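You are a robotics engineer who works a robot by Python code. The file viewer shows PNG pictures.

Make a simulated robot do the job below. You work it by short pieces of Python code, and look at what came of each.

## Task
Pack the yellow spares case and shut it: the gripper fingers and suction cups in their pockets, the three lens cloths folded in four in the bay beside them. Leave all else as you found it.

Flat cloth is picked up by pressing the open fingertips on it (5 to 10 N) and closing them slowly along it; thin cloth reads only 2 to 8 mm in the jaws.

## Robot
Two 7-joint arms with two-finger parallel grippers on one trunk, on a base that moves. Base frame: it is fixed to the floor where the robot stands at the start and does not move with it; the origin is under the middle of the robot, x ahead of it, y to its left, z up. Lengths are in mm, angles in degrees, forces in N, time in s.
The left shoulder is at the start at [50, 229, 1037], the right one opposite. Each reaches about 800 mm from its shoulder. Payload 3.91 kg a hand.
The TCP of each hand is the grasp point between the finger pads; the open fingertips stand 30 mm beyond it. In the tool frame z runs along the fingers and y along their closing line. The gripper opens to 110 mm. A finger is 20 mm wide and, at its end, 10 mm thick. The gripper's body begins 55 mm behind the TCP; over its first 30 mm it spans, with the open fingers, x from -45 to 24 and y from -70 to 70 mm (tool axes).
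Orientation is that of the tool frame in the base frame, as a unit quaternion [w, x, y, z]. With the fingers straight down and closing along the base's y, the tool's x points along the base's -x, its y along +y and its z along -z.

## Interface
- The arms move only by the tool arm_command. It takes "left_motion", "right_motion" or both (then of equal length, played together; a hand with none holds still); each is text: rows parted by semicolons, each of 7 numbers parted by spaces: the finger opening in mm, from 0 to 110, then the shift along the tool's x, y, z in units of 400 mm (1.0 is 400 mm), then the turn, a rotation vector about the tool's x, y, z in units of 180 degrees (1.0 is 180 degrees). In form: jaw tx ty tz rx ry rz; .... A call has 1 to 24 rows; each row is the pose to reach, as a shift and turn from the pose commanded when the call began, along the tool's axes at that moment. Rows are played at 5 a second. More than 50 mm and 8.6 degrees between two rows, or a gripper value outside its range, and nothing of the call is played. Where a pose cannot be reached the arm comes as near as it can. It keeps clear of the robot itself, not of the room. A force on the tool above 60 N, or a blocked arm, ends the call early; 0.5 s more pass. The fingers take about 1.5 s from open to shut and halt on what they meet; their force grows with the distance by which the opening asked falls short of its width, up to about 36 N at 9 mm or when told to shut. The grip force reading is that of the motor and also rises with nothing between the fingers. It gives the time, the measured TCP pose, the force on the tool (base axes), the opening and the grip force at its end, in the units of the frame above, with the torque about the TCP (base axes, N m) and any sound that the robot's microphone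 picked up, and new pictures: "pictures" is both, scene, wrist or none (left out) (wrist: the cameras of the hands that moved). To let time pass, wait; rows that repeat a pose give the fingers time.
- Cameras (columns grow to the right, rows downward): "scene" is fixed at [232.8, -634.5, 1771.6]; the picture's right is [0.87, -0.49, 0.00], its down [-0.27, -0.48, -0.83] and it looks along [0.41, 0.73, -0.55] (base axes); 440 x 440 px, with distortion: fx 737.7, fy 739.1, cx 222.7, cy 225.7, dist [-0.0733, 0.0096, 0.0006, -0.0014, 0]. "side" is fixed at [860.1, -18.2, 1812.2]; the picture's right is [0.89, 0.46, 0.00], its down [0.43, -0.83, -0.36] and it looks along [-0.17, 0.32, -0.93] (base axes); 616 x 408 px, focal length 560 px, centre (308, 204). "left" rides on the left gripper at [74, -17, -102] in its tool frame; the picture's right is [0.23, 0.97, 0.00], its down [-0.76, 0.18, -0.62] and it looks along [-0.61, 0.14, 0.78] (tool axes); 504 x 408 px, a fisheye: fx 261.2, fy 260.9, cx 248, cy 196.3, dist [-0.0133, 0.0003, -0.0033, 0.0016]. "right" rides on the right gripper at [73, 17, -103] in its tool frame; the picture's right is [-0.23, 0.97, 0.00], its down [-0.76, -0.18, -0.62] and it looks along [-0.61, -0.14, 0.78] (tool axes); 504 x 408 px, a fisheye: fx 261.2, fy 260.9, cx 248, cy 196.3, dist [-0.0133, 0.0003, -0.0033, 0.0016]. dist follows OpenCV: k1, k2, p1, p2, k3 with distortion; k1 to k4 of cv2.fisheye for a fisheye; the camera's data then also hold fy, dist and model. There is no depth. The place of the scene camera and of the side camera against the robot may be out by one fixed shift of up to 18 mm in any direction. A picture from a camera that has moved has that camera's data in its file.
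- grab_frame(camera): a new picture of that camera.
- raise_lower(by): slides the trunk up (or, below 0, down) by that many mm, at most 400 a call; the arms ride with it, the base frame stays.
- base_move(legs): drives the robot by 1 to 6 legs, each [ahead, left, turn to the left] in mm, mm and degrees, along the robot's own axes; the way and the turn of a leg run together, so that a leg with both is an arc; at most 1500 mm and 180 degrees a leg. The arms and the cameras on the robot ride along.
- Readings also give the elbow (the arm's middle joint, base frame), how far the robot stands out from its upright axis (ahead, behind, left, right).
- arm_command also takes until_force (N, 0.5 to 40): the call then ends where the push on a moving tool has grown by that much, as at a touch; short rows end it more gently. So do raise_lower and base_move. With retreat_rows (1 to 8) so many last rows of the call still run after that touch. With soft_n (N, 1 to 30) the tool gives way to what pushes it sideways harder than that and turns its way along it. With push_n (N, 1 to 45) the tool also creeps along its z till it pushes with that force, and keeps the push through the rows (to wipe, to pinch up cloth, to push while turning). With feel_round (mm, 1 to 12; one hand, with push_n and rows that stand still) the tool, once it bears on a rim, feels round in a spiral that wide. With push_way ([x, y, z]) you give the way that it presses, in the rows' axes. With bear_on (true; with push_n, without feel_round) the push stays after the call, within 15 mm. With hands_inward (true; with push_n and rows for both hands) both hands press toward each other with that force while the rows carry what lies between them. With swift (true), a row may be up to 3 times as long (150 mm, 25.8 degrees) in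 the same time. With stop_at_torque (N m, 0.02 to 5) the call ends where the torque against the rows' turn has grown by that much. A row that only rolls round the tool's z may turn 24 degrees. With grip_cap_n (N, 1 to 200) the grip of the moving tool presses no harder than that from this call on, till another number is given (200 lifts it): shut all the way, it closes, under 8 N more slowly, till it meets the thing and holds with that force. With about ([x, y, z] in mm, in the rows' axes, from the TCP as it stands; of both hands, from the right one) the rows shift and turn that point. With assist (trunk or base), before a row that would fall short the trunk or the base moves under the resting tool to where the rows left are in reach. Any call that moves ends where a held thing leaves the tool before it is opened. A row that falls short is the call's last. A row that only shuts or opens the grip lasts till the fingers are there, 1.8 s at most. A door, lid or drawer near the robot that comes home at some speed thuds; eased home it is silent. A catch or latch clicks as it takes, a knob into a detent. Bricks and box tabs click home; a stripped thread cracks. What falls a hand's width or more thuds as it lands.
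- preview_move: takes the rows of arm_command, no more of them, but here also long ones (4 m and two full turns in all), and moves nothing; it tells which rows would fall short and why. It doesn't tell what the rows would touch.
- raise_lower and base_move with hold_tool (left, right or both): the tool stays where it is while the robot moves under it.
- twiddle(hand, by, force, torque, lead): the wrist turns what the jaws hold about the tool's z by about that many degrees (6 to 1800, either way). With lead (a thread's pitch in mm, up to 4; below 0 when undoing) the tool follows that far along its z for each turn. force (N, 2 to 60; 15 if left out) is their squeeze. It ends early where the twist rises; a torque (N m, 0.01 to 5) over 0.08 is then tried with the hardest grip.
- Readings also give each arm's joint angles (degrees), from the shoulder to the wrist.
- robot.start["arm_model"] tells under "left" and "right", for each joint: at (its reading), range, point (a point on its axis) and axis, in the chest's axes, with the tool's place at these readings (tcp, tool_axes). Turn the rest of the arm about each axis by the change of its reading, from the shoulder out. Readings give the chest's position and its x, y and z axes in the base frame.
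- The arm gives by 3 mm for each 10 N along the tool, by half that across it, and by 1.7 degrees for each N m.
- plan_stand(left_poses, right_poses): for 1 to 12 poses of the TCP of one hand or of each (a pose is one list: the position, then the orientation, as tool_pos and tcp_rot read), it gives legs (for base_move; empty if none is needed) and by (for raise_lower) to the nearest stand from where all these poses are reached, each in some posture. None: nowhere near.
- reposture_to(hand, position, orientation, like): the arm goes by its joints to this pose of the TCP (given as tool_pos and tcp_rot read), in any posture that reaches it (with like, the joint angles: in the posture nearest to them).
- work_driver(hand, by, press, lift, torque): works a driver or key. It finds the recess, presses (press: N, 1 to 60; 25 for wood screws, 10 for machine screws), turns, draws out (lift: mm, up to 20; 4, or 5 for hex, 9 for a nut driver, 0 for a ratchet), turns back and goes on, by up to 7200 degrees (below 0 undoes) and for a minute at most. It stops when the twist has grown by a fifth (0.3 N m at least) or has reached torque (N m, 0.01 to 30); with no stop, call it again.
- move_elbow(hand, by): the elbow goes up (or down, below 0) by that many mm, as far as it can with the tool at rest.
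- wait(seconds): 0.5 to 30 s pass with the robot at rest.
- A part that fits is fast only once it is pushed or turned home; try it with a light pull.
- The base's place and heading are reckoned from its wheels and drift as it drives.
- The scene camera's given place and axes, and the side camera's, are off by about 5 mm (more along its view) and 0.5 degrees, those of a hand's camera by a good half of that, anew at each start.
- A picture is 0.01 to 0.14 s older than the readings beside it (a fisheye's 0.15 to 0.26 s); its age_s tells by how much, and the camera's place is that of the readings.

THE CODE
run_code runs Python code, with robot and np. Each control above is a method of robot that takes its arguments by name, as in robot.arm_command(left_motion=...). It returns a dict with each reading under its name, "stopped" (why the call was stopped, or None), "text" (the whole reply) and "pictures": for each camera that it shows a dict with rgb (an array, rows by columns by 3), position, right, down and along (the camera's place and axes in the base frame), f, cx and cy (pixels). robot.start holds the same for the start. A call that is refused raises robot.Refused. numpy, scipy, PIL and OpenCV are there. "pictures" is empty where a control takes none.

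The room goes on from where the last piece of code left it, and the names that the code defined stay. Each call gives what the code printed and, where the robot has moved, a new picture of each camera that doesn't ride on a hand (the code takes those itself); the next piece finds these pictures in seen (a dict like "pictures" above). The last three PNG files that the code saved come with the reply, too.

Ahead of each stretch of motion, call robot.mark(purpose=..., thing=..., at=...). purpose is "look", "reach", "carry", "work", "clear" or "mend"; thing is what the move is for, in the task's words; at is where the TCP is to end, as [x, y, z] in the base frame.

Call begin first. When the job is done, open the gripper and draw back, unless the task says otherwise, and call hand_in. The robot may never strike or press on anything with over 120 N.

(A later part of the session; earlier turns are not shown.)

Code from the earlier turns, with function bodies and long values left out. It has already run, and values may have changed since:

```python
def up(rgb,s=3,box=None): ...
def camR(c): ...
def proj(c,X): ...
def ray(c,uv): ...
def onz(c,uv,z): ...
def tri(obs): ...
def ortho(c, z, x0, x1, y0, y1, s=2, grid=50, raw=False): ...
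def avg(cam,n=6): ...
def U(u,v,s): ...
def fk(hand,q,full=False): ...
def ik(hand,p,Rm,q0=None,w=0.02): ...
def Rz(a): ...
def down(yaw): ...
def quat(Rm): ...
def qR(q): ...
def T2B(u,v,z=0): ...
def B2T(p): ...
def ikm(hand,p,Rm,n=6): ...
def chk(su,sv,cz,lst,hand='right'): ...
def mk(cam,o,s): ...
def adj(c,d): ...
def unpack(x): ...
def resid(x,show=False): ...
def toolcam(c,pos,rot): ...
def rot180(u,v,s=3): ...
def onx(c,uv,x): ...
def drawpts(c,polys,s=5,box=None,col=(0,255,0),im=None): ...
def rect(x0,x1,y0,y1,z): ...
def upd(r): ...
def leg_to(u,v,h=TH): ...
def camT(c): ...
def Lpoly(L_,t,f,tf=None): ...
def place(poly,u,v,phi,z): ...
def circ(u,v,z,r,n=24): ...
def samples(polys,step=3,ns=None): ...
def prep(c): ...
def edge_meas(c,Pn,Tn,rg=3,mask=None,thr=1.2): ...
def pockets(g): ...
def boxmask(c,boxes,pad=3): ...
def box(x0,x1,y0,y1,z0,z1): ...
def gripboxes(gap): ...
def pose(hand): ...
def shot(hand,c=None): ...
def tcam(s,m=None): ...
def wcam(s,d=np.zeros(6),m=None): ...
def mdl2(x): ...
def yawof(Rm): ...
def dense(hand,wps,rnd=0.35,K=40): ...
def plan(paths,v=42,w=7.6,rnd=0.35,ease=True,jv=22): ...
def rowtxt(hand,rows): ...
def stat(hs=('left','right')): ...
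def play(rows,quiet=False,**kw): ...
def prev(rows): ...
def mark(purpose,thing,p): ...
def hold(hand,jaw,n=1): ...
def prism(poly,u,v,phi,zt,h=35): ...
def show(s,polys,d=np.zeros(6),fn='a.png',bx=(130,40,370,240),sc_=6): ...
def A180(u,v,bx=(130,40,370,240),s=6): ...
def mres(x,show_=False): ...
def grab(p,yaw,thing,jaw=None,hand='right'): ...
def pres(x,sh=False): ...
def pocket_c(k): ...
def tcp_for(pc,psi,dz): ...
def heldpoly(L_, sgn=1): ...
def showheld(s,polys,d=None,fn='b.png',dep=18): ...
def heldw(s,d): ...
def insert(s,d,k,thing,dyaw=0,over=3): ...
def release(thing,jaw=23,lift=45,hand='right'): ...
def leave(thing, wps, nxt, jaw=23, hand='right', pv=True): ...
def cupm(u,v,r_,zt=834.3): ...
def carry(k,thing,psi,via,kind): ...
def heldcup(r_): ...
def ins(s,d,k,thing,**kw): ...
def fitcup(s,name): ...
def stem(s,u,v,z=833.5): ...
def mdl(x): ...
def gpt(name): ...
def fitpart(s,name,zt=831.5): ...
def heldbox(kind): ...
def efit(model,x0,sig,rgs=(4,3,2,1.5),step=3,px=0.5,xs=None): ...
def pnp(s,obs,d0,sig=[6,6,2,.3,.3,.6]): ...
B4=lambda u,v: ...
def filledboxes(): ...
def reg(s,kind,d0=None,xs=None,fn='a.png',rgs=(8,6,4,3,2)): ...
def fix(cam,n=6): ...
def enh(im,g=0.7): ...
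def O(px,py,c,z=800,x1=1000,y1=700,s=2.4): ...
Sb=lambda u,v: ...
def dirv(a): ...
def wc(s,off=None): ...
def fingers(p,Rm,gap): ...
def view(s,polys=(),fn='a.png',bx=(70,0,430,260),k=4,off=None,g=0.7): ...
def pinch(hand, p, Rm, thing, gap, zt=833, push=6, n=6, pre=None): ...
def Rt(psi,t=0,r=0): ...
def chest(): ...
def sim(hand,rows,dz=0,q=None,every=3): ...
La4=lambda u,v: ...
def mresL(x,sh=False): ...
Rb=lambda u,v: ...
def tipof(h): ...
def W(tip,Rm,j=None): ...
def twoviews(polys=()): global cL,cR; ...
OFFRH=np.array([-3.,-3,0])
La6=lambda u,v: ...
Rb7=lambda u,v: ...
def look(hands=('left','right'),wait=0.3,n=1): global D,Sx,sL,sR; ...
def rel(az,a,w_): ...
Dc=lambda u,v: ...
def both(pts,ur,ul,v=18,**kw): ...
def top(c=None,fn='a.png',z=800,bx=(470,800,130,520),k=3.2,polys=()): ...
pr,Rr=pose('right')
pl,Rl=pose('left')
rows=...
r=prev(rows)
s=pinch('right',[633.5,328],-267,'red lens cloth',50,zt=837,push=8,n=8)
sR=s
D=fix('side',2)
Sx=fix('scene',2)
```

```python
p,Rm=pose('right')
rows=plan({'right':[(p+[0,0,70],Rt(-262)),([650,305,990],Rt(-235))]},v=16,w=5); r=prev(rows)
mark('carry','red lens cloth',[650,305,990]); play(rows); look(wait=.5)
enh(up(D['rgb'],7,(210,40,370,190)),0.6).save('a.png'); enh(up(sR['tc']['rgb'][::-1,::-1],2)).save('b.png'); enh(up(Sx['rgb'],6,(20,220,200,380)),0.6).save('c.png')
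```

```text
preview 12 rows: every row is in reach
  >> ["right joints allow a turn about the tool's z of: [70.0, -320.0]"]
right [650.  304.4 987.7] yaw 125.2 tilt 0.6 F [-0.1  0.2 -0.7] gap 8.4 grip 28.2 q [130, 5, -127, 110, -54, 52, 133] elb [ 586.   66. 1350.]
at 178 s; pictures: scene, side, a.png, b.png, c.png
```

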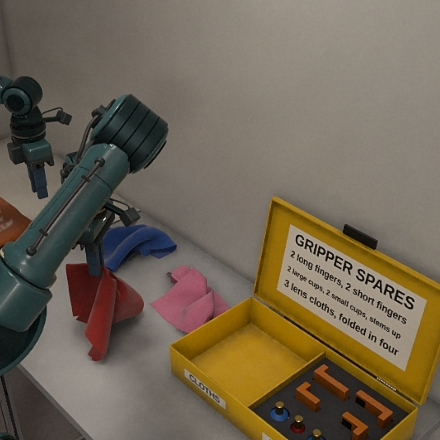

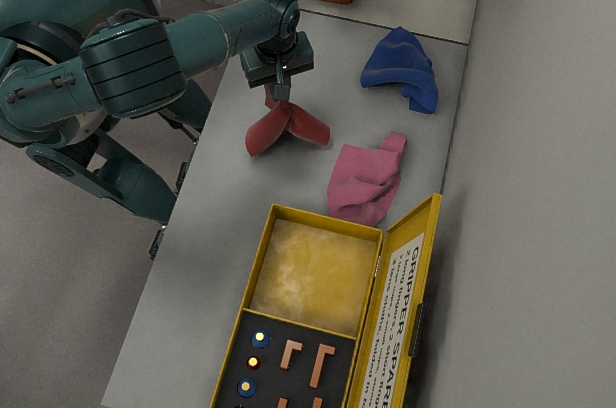

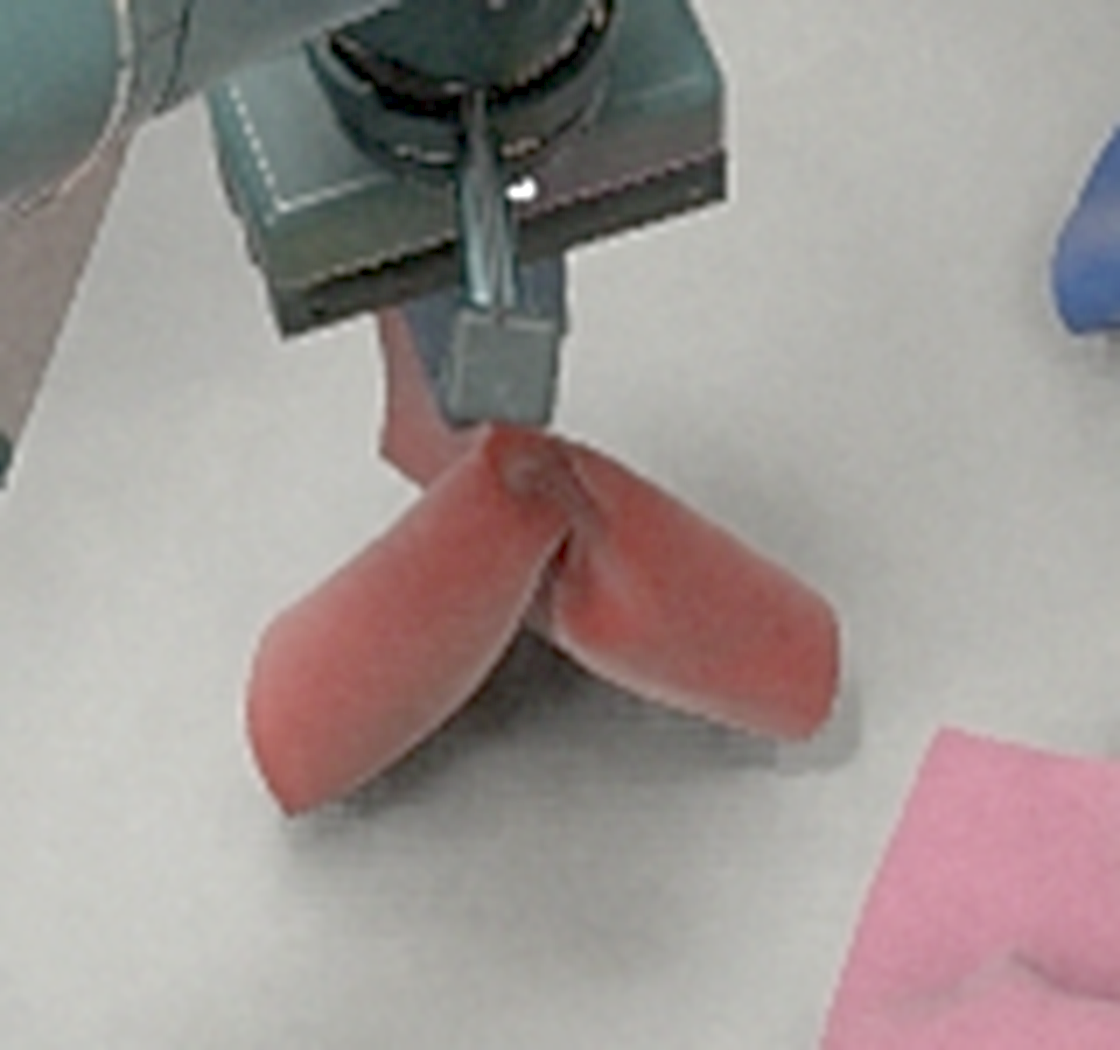

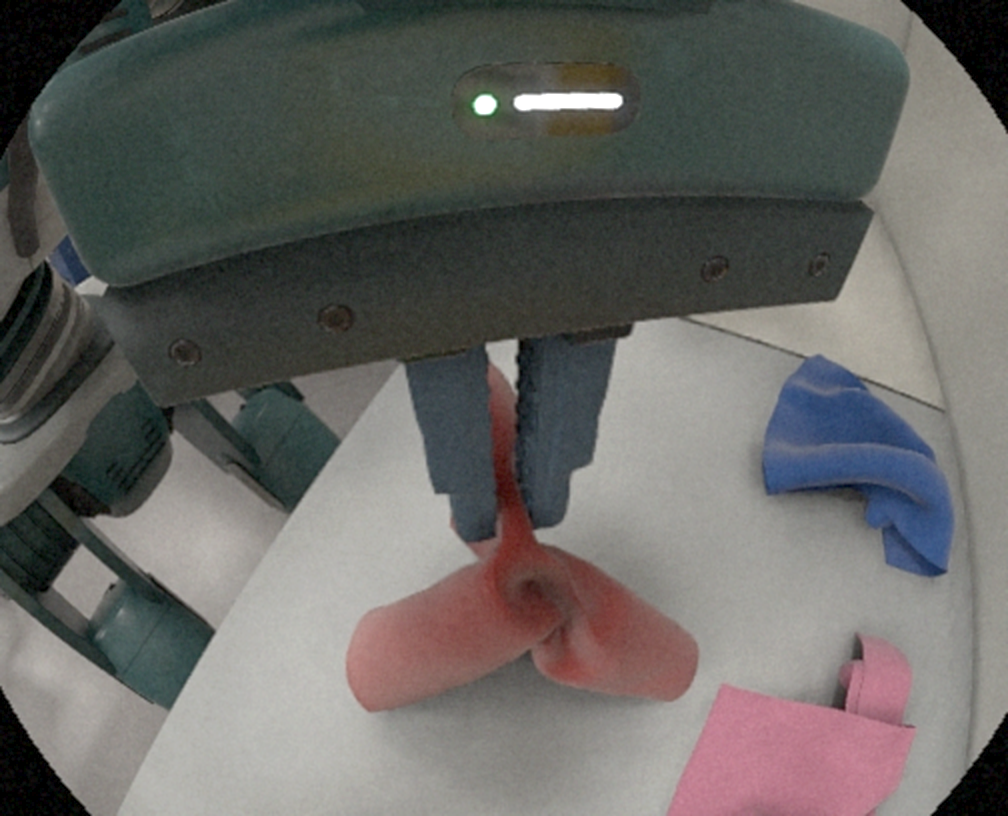

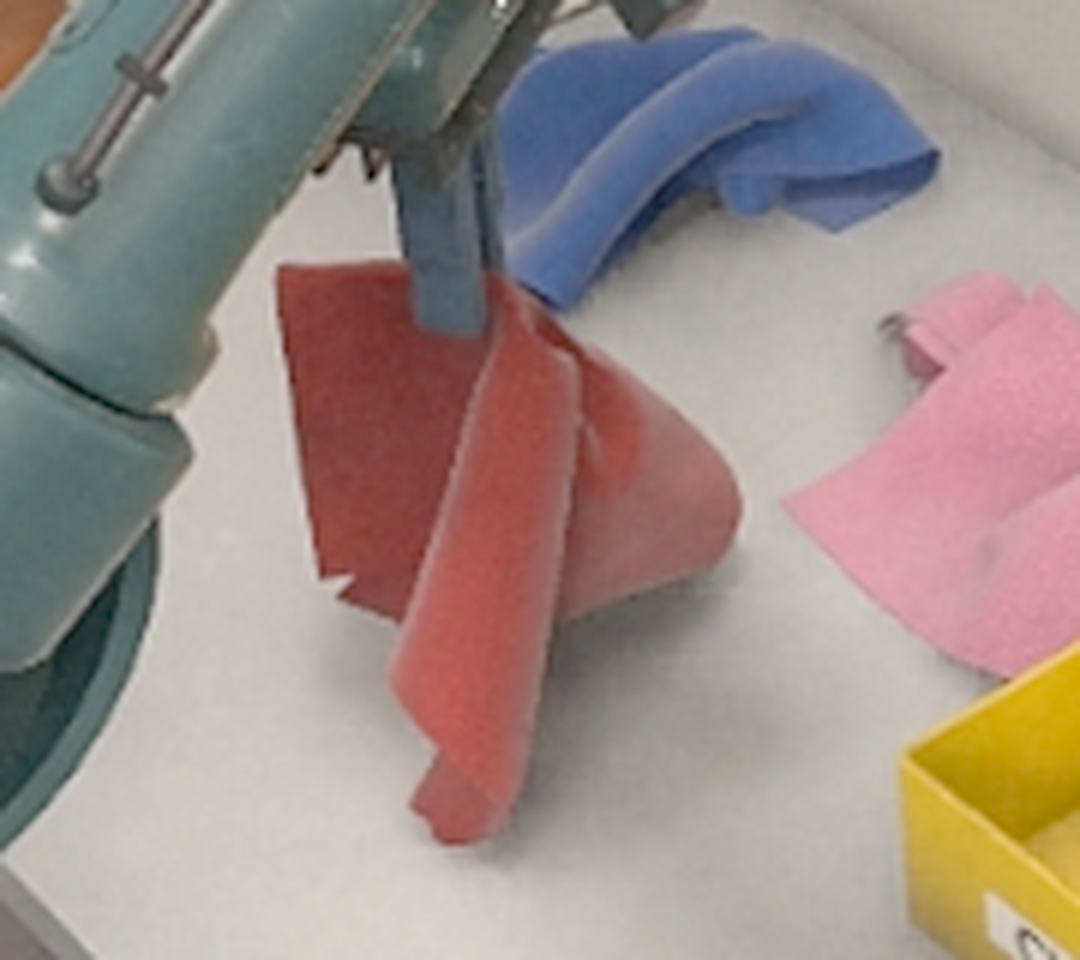

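```python
R180=Rt(-180)
rows=plan({'right':[W([735,250,992],Rt(-200)),W([779,190,985],R180),W([780,125,950],R180),W([780,70,915],R180)]},v=22,w=6); r=prev(rows)
def bayview():
    enh(up(D['rgb'],7,(230,170,410,350)),0.6).save('a.png'); enh(up(sR['tc']['rgb'][::-1,::-1],2)).save('b.png'); enh(up(Sx['rgb'],6,(150,250,340,420)),0.6).save('c.png')
if 'every row' in r['text']:
    mark('carry','red lens cloth',[780,-15,852]); play(rows); look(('right',)); bayview()
```

```text
preview 17 rows: every row is in reach
  >> ["right joints allow a turn about the tool's z of: [130.0, -220.0]"]
right [780.1  69.2 945.4] yaw 179.8 tilt 0.4 F [-0.1  0.3 -0.4] gap 7.9 grip 26.3 q [112, 43, -125, 96, -76, 70, 46] elb [ 569. -119. 1235.]
at 183 s; pictures: scene, side, a.png, b.png, c.png
```

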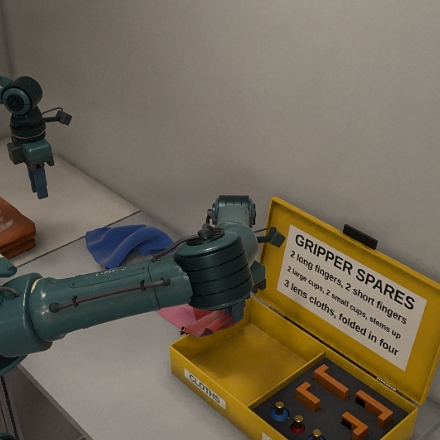

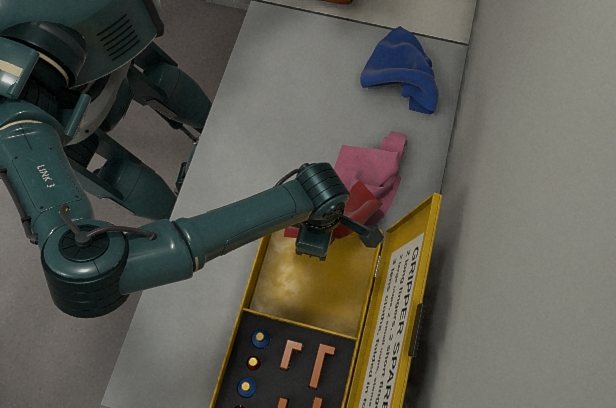

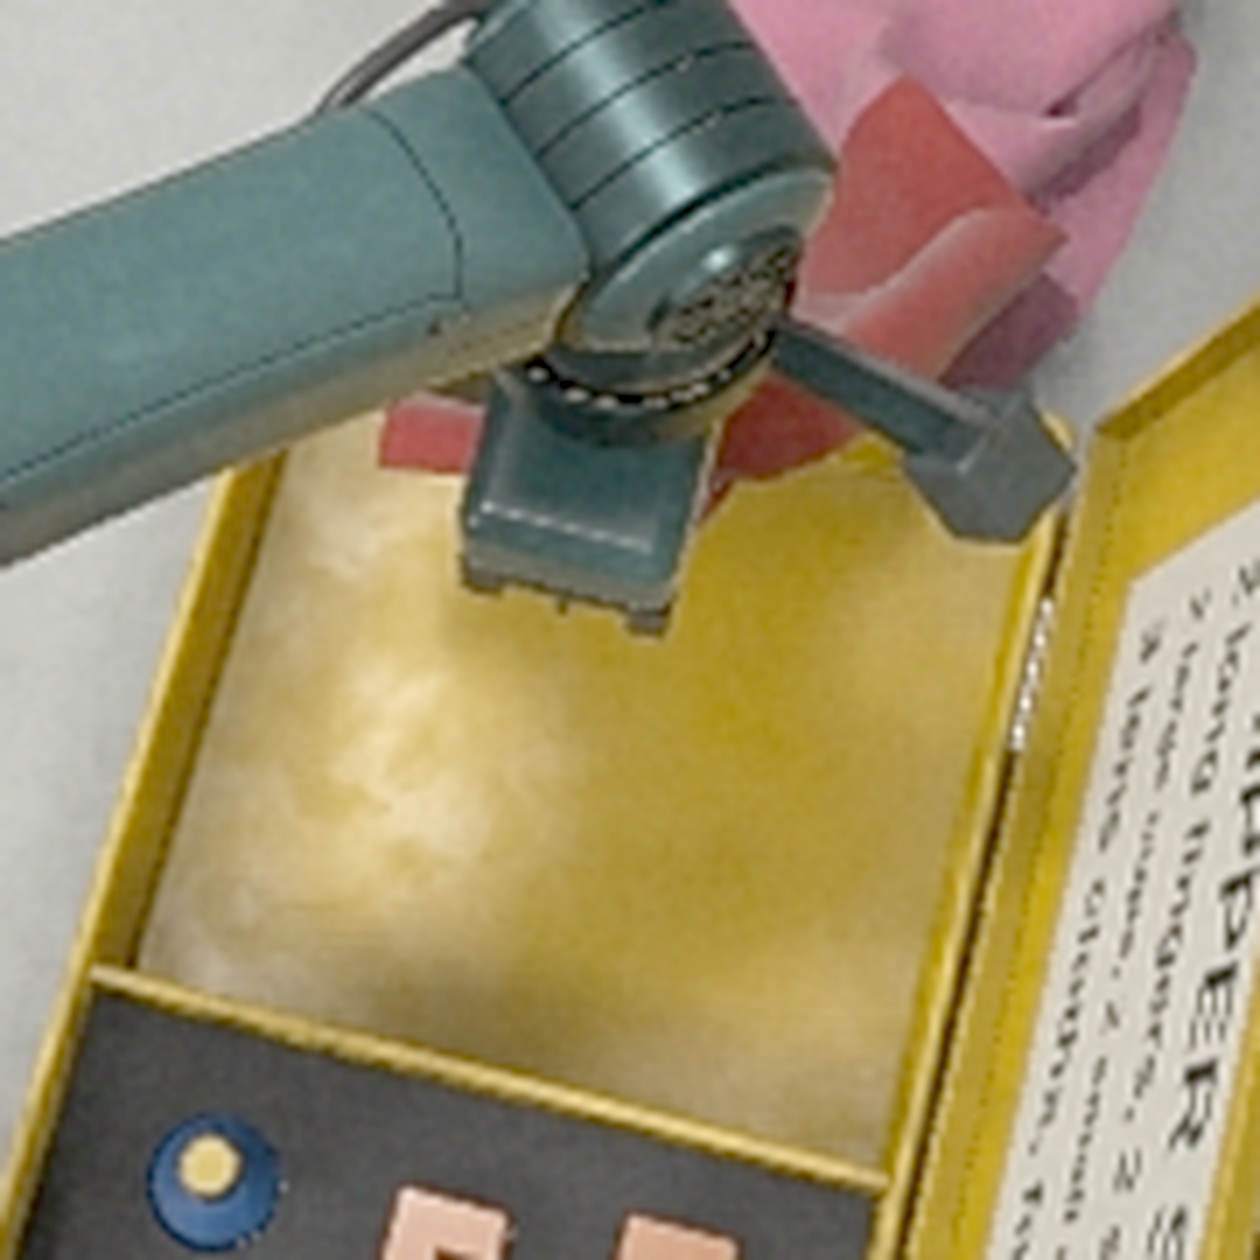

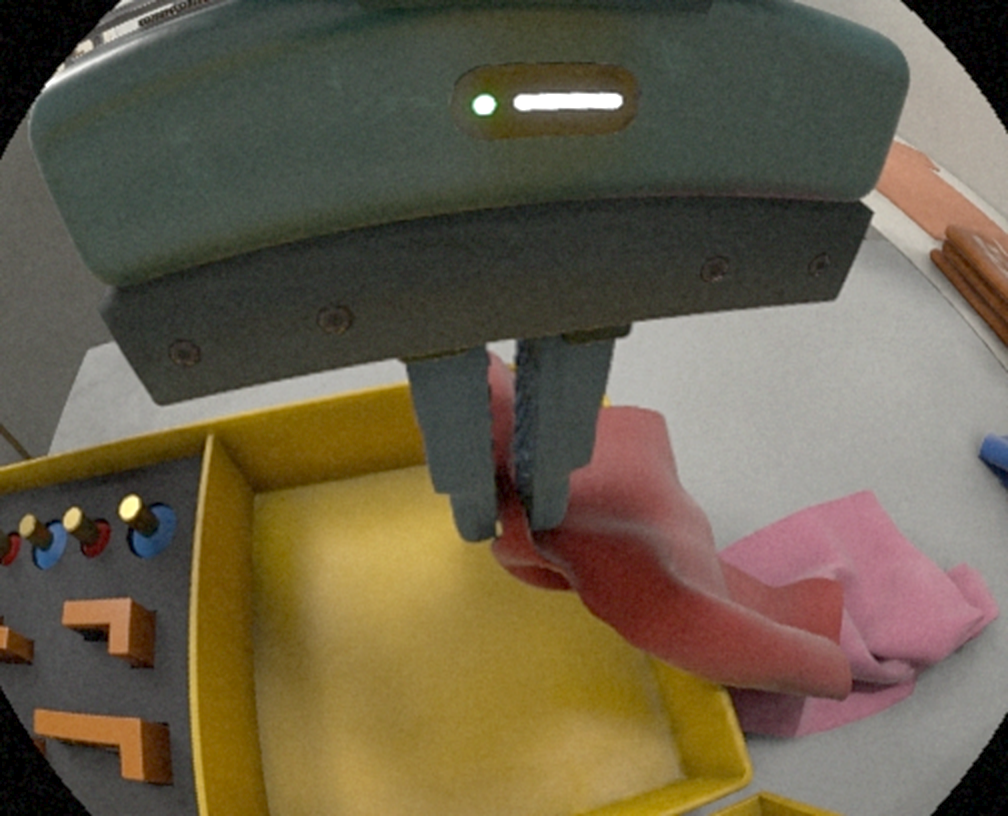

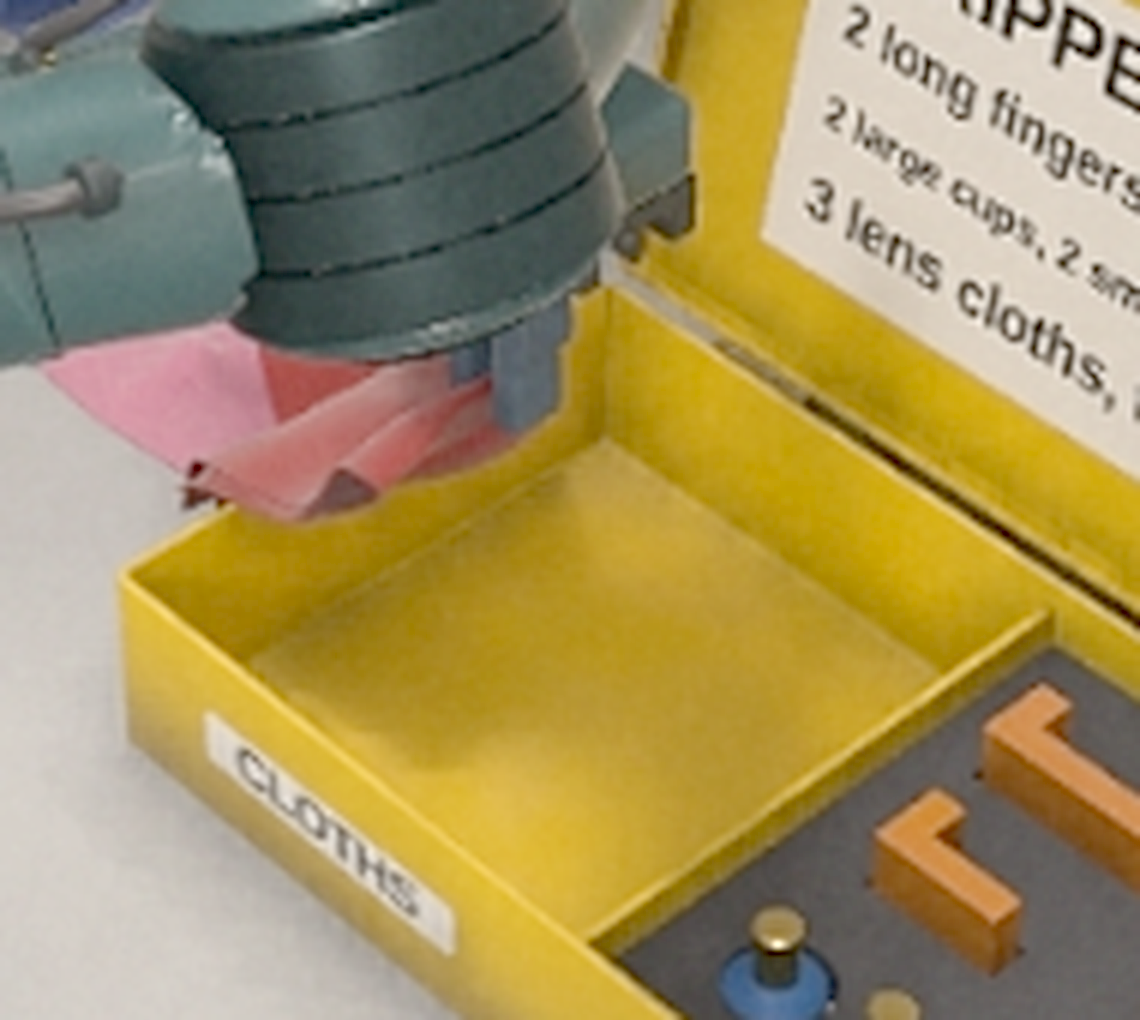

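```python
stat()
```

```text
left [ 681.2  558.8 1030. ] yaw 170.0 tilt 0.0 F [-0.1 -0.1  0.2] gap 22.8 grip 0.3 q [129, 57, -124, 118, 108, -80, -136] elb [ 490.  786. 1263.]
right [780.1  69.2 945.4] yaw 179.8 tilt 0.4 F [-0.1  0.3 -0.4] gap 7.9 grip 26.3 q [112, 43, -125, 96, -76, 70, 46] elb [ 569. -119. 1235.]
at 183 s; pictures: none, as the robot has not moved
```

```python
look(); bayview()
```

```text
at 183 s; pictures: a.png, b.png, c.png
```

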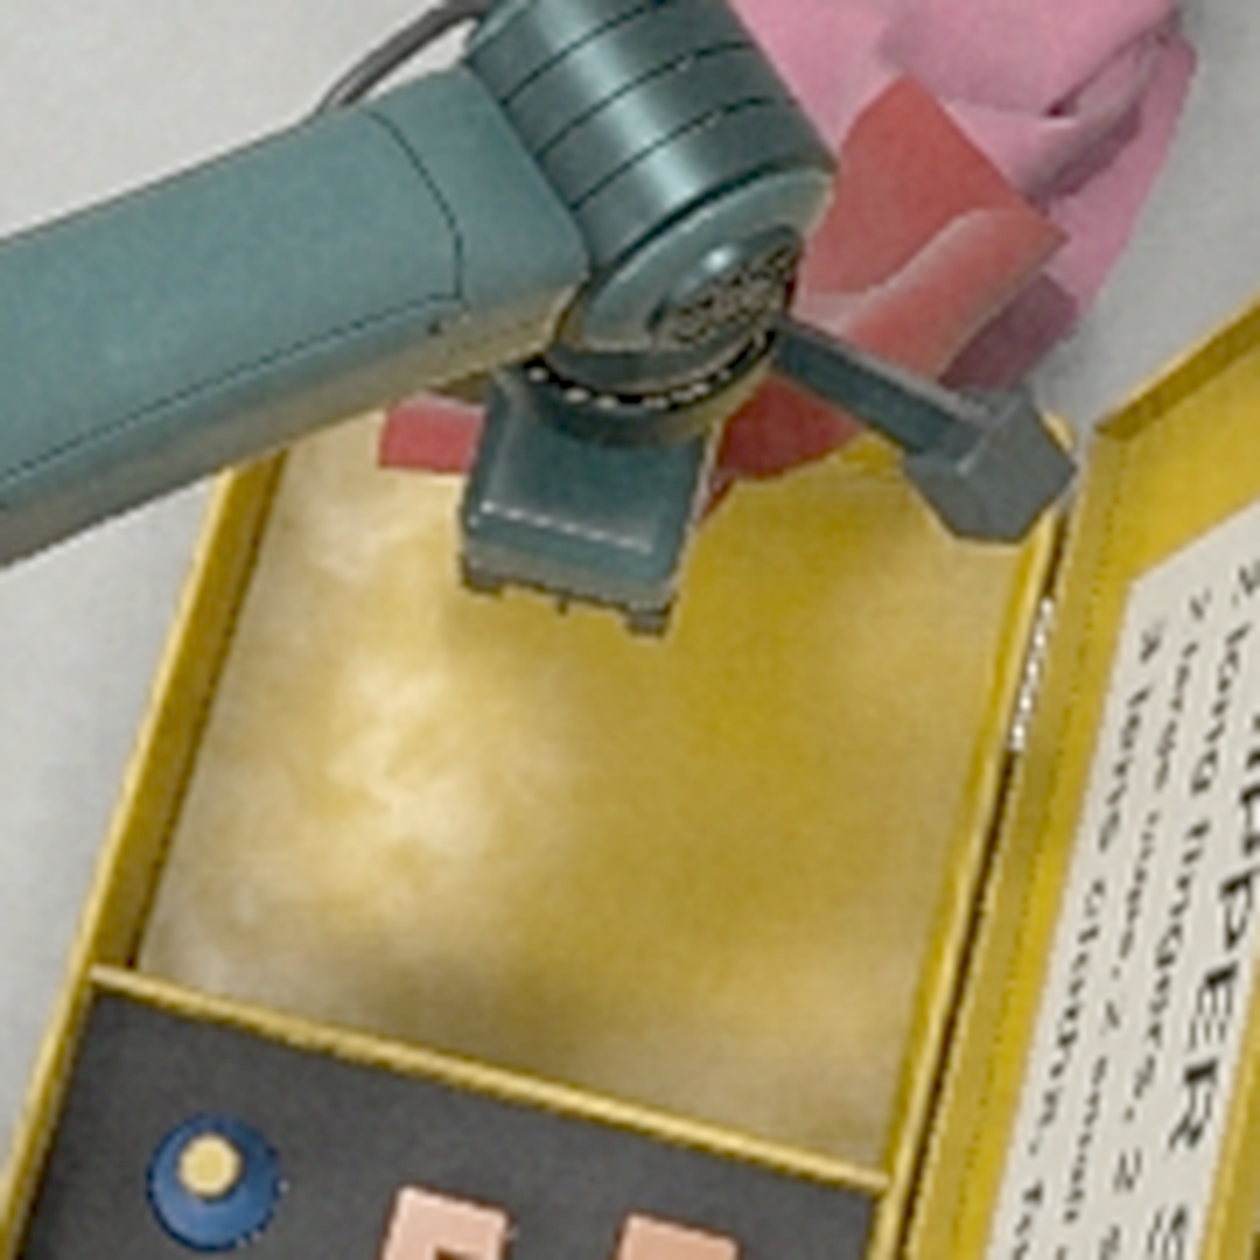

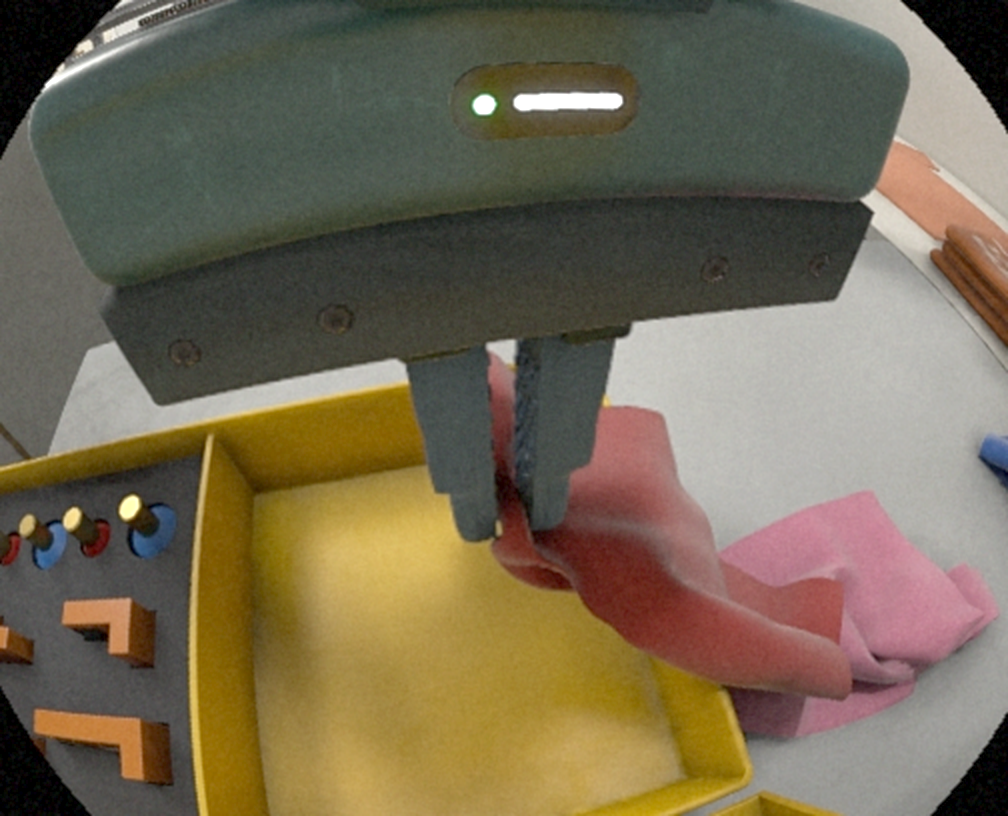

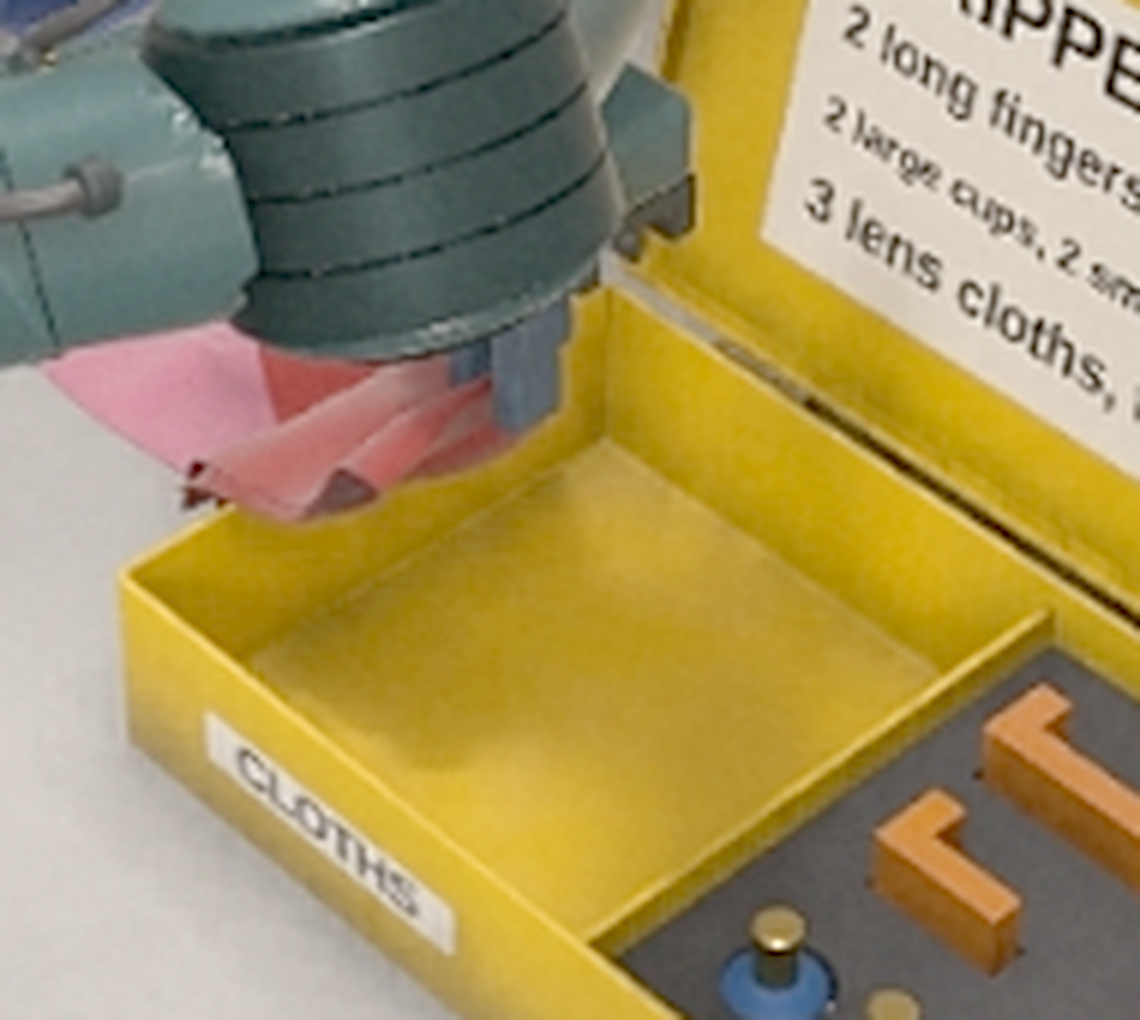

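```python
mark('carry','red lens cloth',[780,-22,852])
rows=plan({'right':[W([780,25,865],-180),W([780,-22,822],-180)]},v=22)
r=play(rows)
look(); bayview()
```

```text
>> ["right joints allow a turn about the tool's z of: [140.0, -200.0]"]
right [780.4 -22.3 852.2] yaw -179.7 tilt 0.2 F [-0.2  0.1 -0.2] gap 2.4 grip 7.0 q [99, 52, -125, 89, -83, 62, 34] elb [ 547. -154. 1179.]
at 185 s; pictures: scene, side, a.png, b.png, c.png
```

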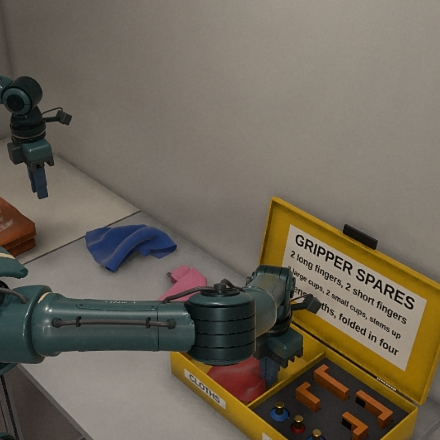

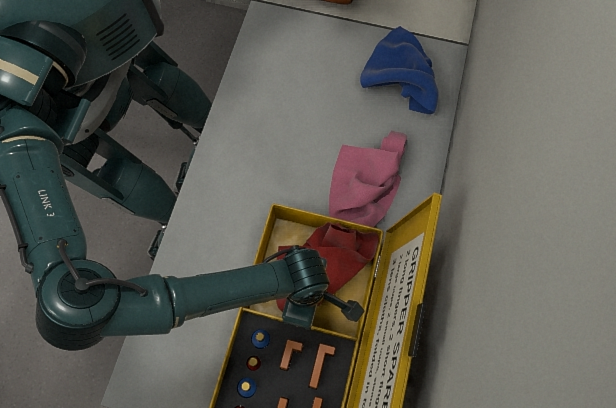

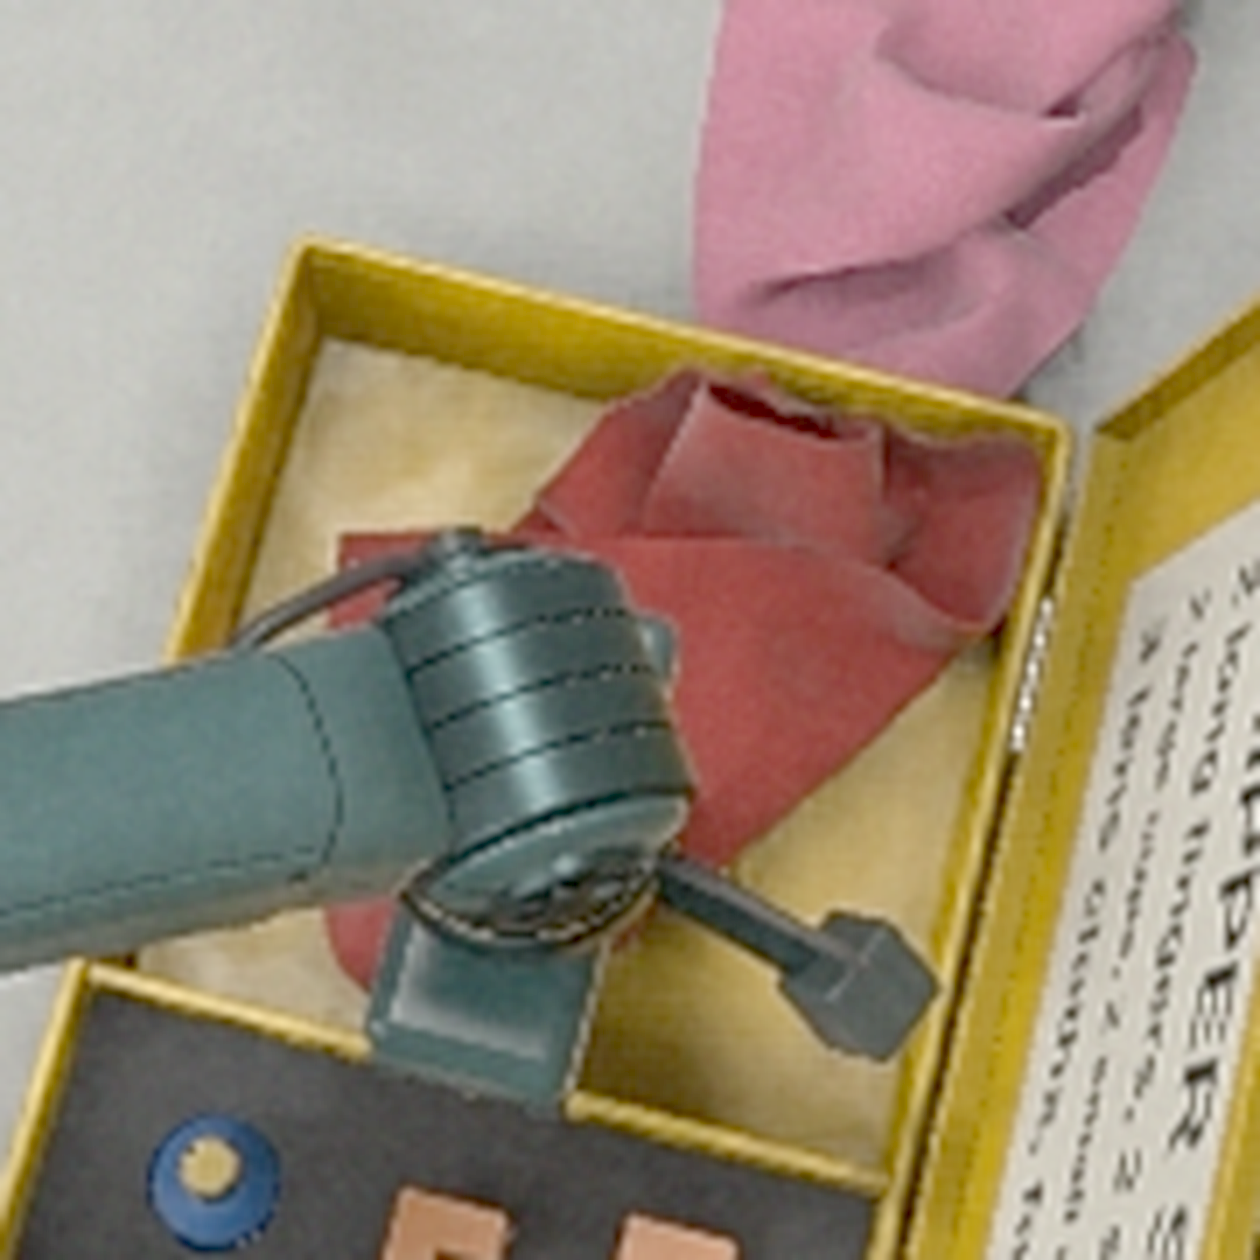

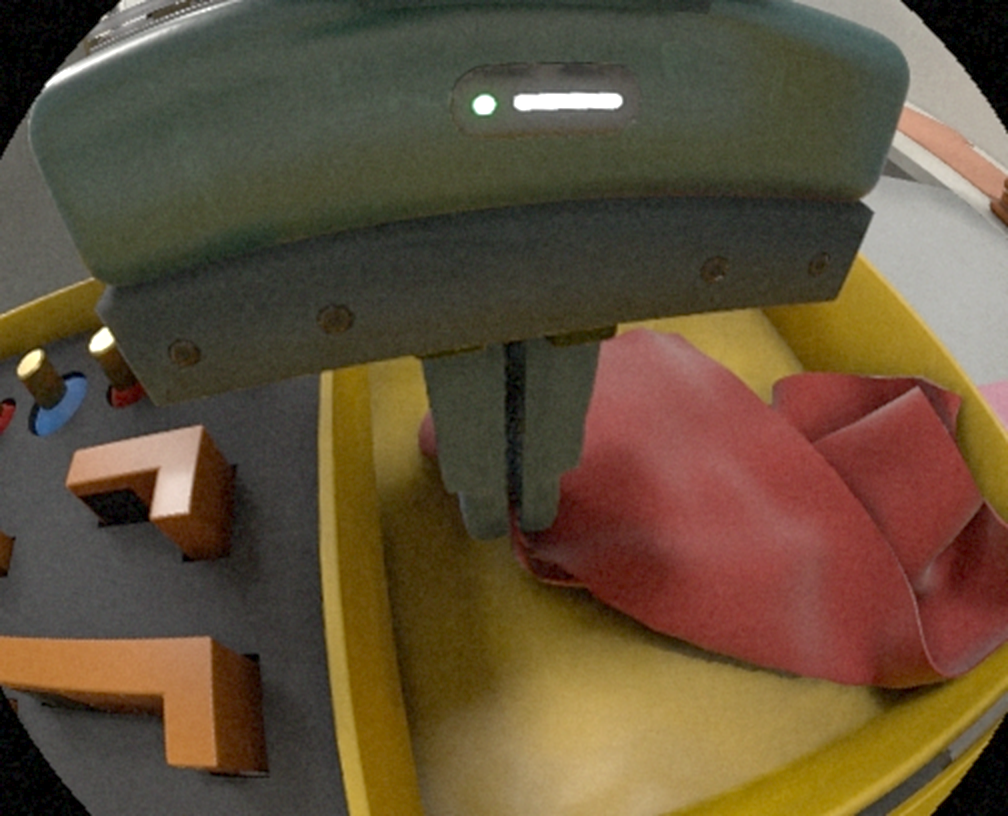

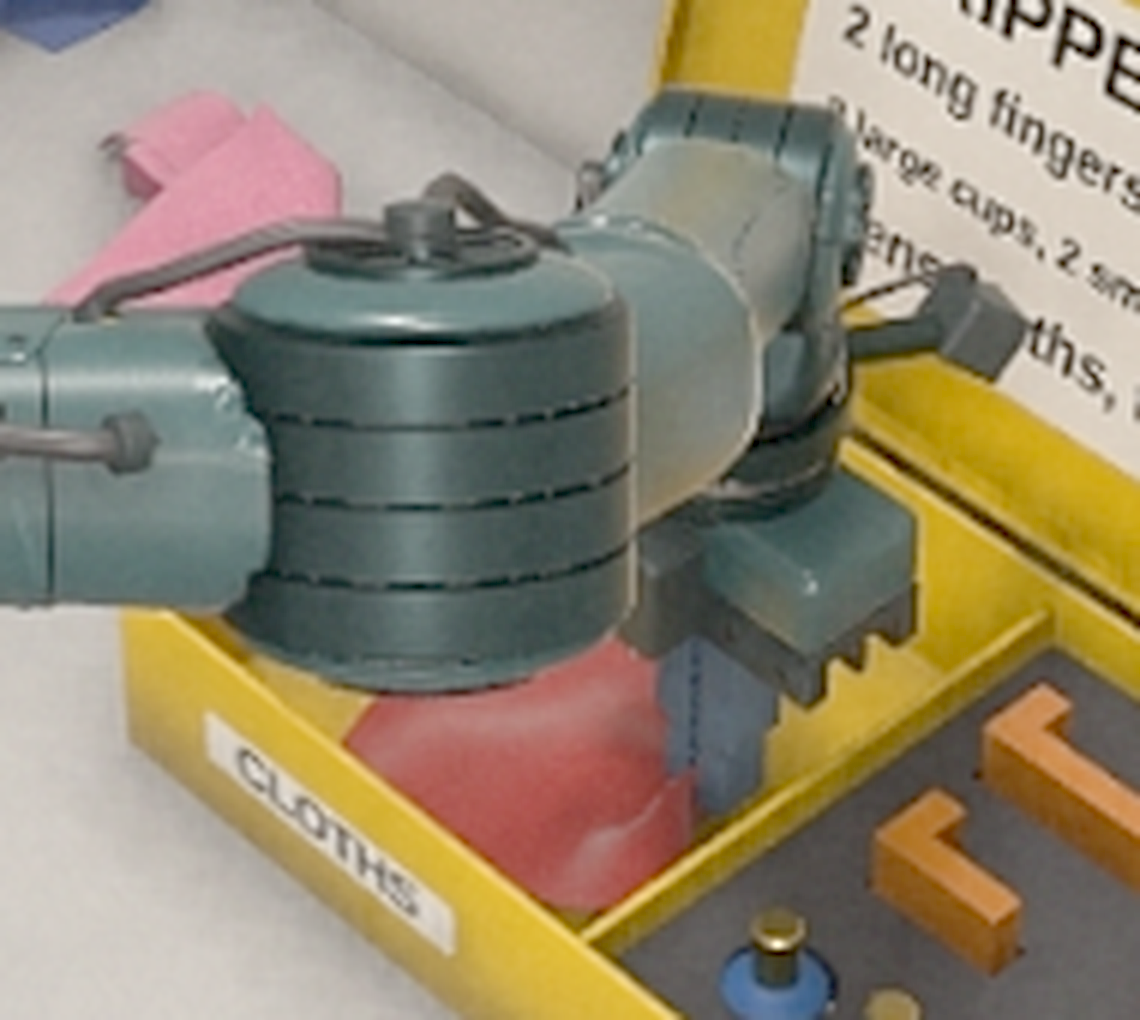

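```python
print(D.keys(), sR.keys())
def S7(x,y,box=(230,170,410,350),s=7): return np.array([box[0]+x/s-0.5,box[1]+y/s-0.5])
for p in [(340,535),(800,540),(1000,625),(330,640),(325,920),(705,380),(540,495),(880,430),(1040,445)]:
    print(p,[onz(D,S7(*p),z).round(0).tolist() for z in (812,830)])
```

```text
dict_keys(['position', 'right', 'down', 'along', 'f', 'cx', 'cy', 'age_s', 'rgb']) dict_keys(['hand', 'tc', 'p', 'R', 'gap'])
(340, 535) [[702.0, 68.0, 812.0], [705.0, 63.0, 830.0]]
(800, 540) [[821.0, 97.0, 812.0], [822.0, 92.0, 830.0]]
(1000, 625) [[878.0, 88.0, 812.0], [877.0, 83.0, 830.0]]
(330, 640) [[708.0, 40.0, 812.0], [710.0, 35.0, 830.0]]
(325, 920) [[726.0, -32.0, 812.0], [728.0, -35.0, 830.0]]
(705, 380) [[786.0, 135.0, 812.0], [787.0, 129.0, 830.0]]
(540, 495) [[751.0, 92.0, 812.0], [753.0, 87.0, 830.0]]
(880, 430) [[835.0, 133.0, 812.0], [835.0, 127.0, 830.0]]
(1040, 445) [[878.0, 140.0, 812.0], [877.0, 133.0, 830.0]]
at 185 s; pictures: none, as the robot has not moved
```

```python
mark('mend','red lens cloth',[722,64,905])
rows=plan({'right':[W([780,-22,828],-180,16),W([775,-15,865],-150,26),W([750,25,885],-70,34),W([722,64,875],8,34)]},v=30,w=8.3)
r=prev(rows); sim('right',rows['right'],every=6)
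```

```text
preview 25 rows: right hand would fall short: row 23, 24 (row 23: joint 6, 7 at its end (1 is at the shoulder); short by 2.0 mm and 46.0 degrees; another posture of the arm reaches the last pose; with assist the robot looks for a place from which the rows are in reach)
   [780. -22. 856.] 0 [99, 52, -125, 89, -83, 63, 34] elb [ 546. -155. 1181.]
   [770.  -6. 899.] 0 [104, 54, -122, 95, -83, 69, -9] elb [ 536. -162. 1196.]
   [755.  17. 911.] 0 [105, 54, -121, 100, -84, 70, -52] elb [ 535. -162. 1200.]
   [738.  42. 911.] 0 [104, 53, -120, 105, -86, 71, -94] elb [ 538. -160. 1199.]
   [722.  64. 905.] 0 [104, 52, -119, 109, -88, 70, -133] elb [ 543. -155. 1198.]
at 185 s; pictures: scene, side
```

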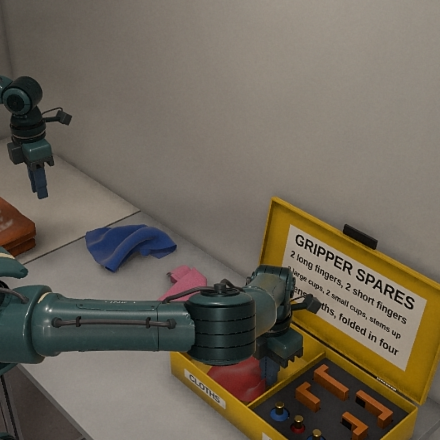

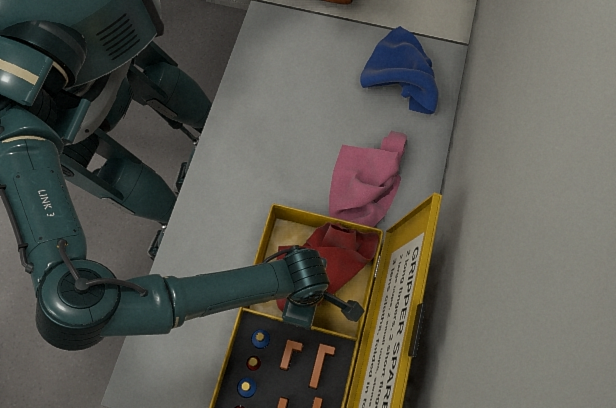

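```python
r=play(rows)
look(); 
enh(up(D['rgb'],7,(230,170,410,350)),0.6).save('a.png'); view(sR,fn='b.png',off=OFFRH,bx=(70,0,430,300),k=3.5); enh(up(Sx['rgb'],6,(150,250,340,420)),0.6).save('c.png')
```

```text
>> ["right joints allow a turn about the tool's z of: [220.0, -120.0]"]
  >> ["right joints allow a turn about the tool's z of: [300.0, -30.0]"]
right [722.4  64.3 905.3] yaw 8.3 tilt 0.1 F [-0.1 -0.2 -0.2] gap 32.6 grip 0.1 q [103, 52, -118, 109, -88, 70, -133] elb [ 543. -156. 1196.]
at 191 s; pictures: scene, side, a.png, b.png, c.png
```

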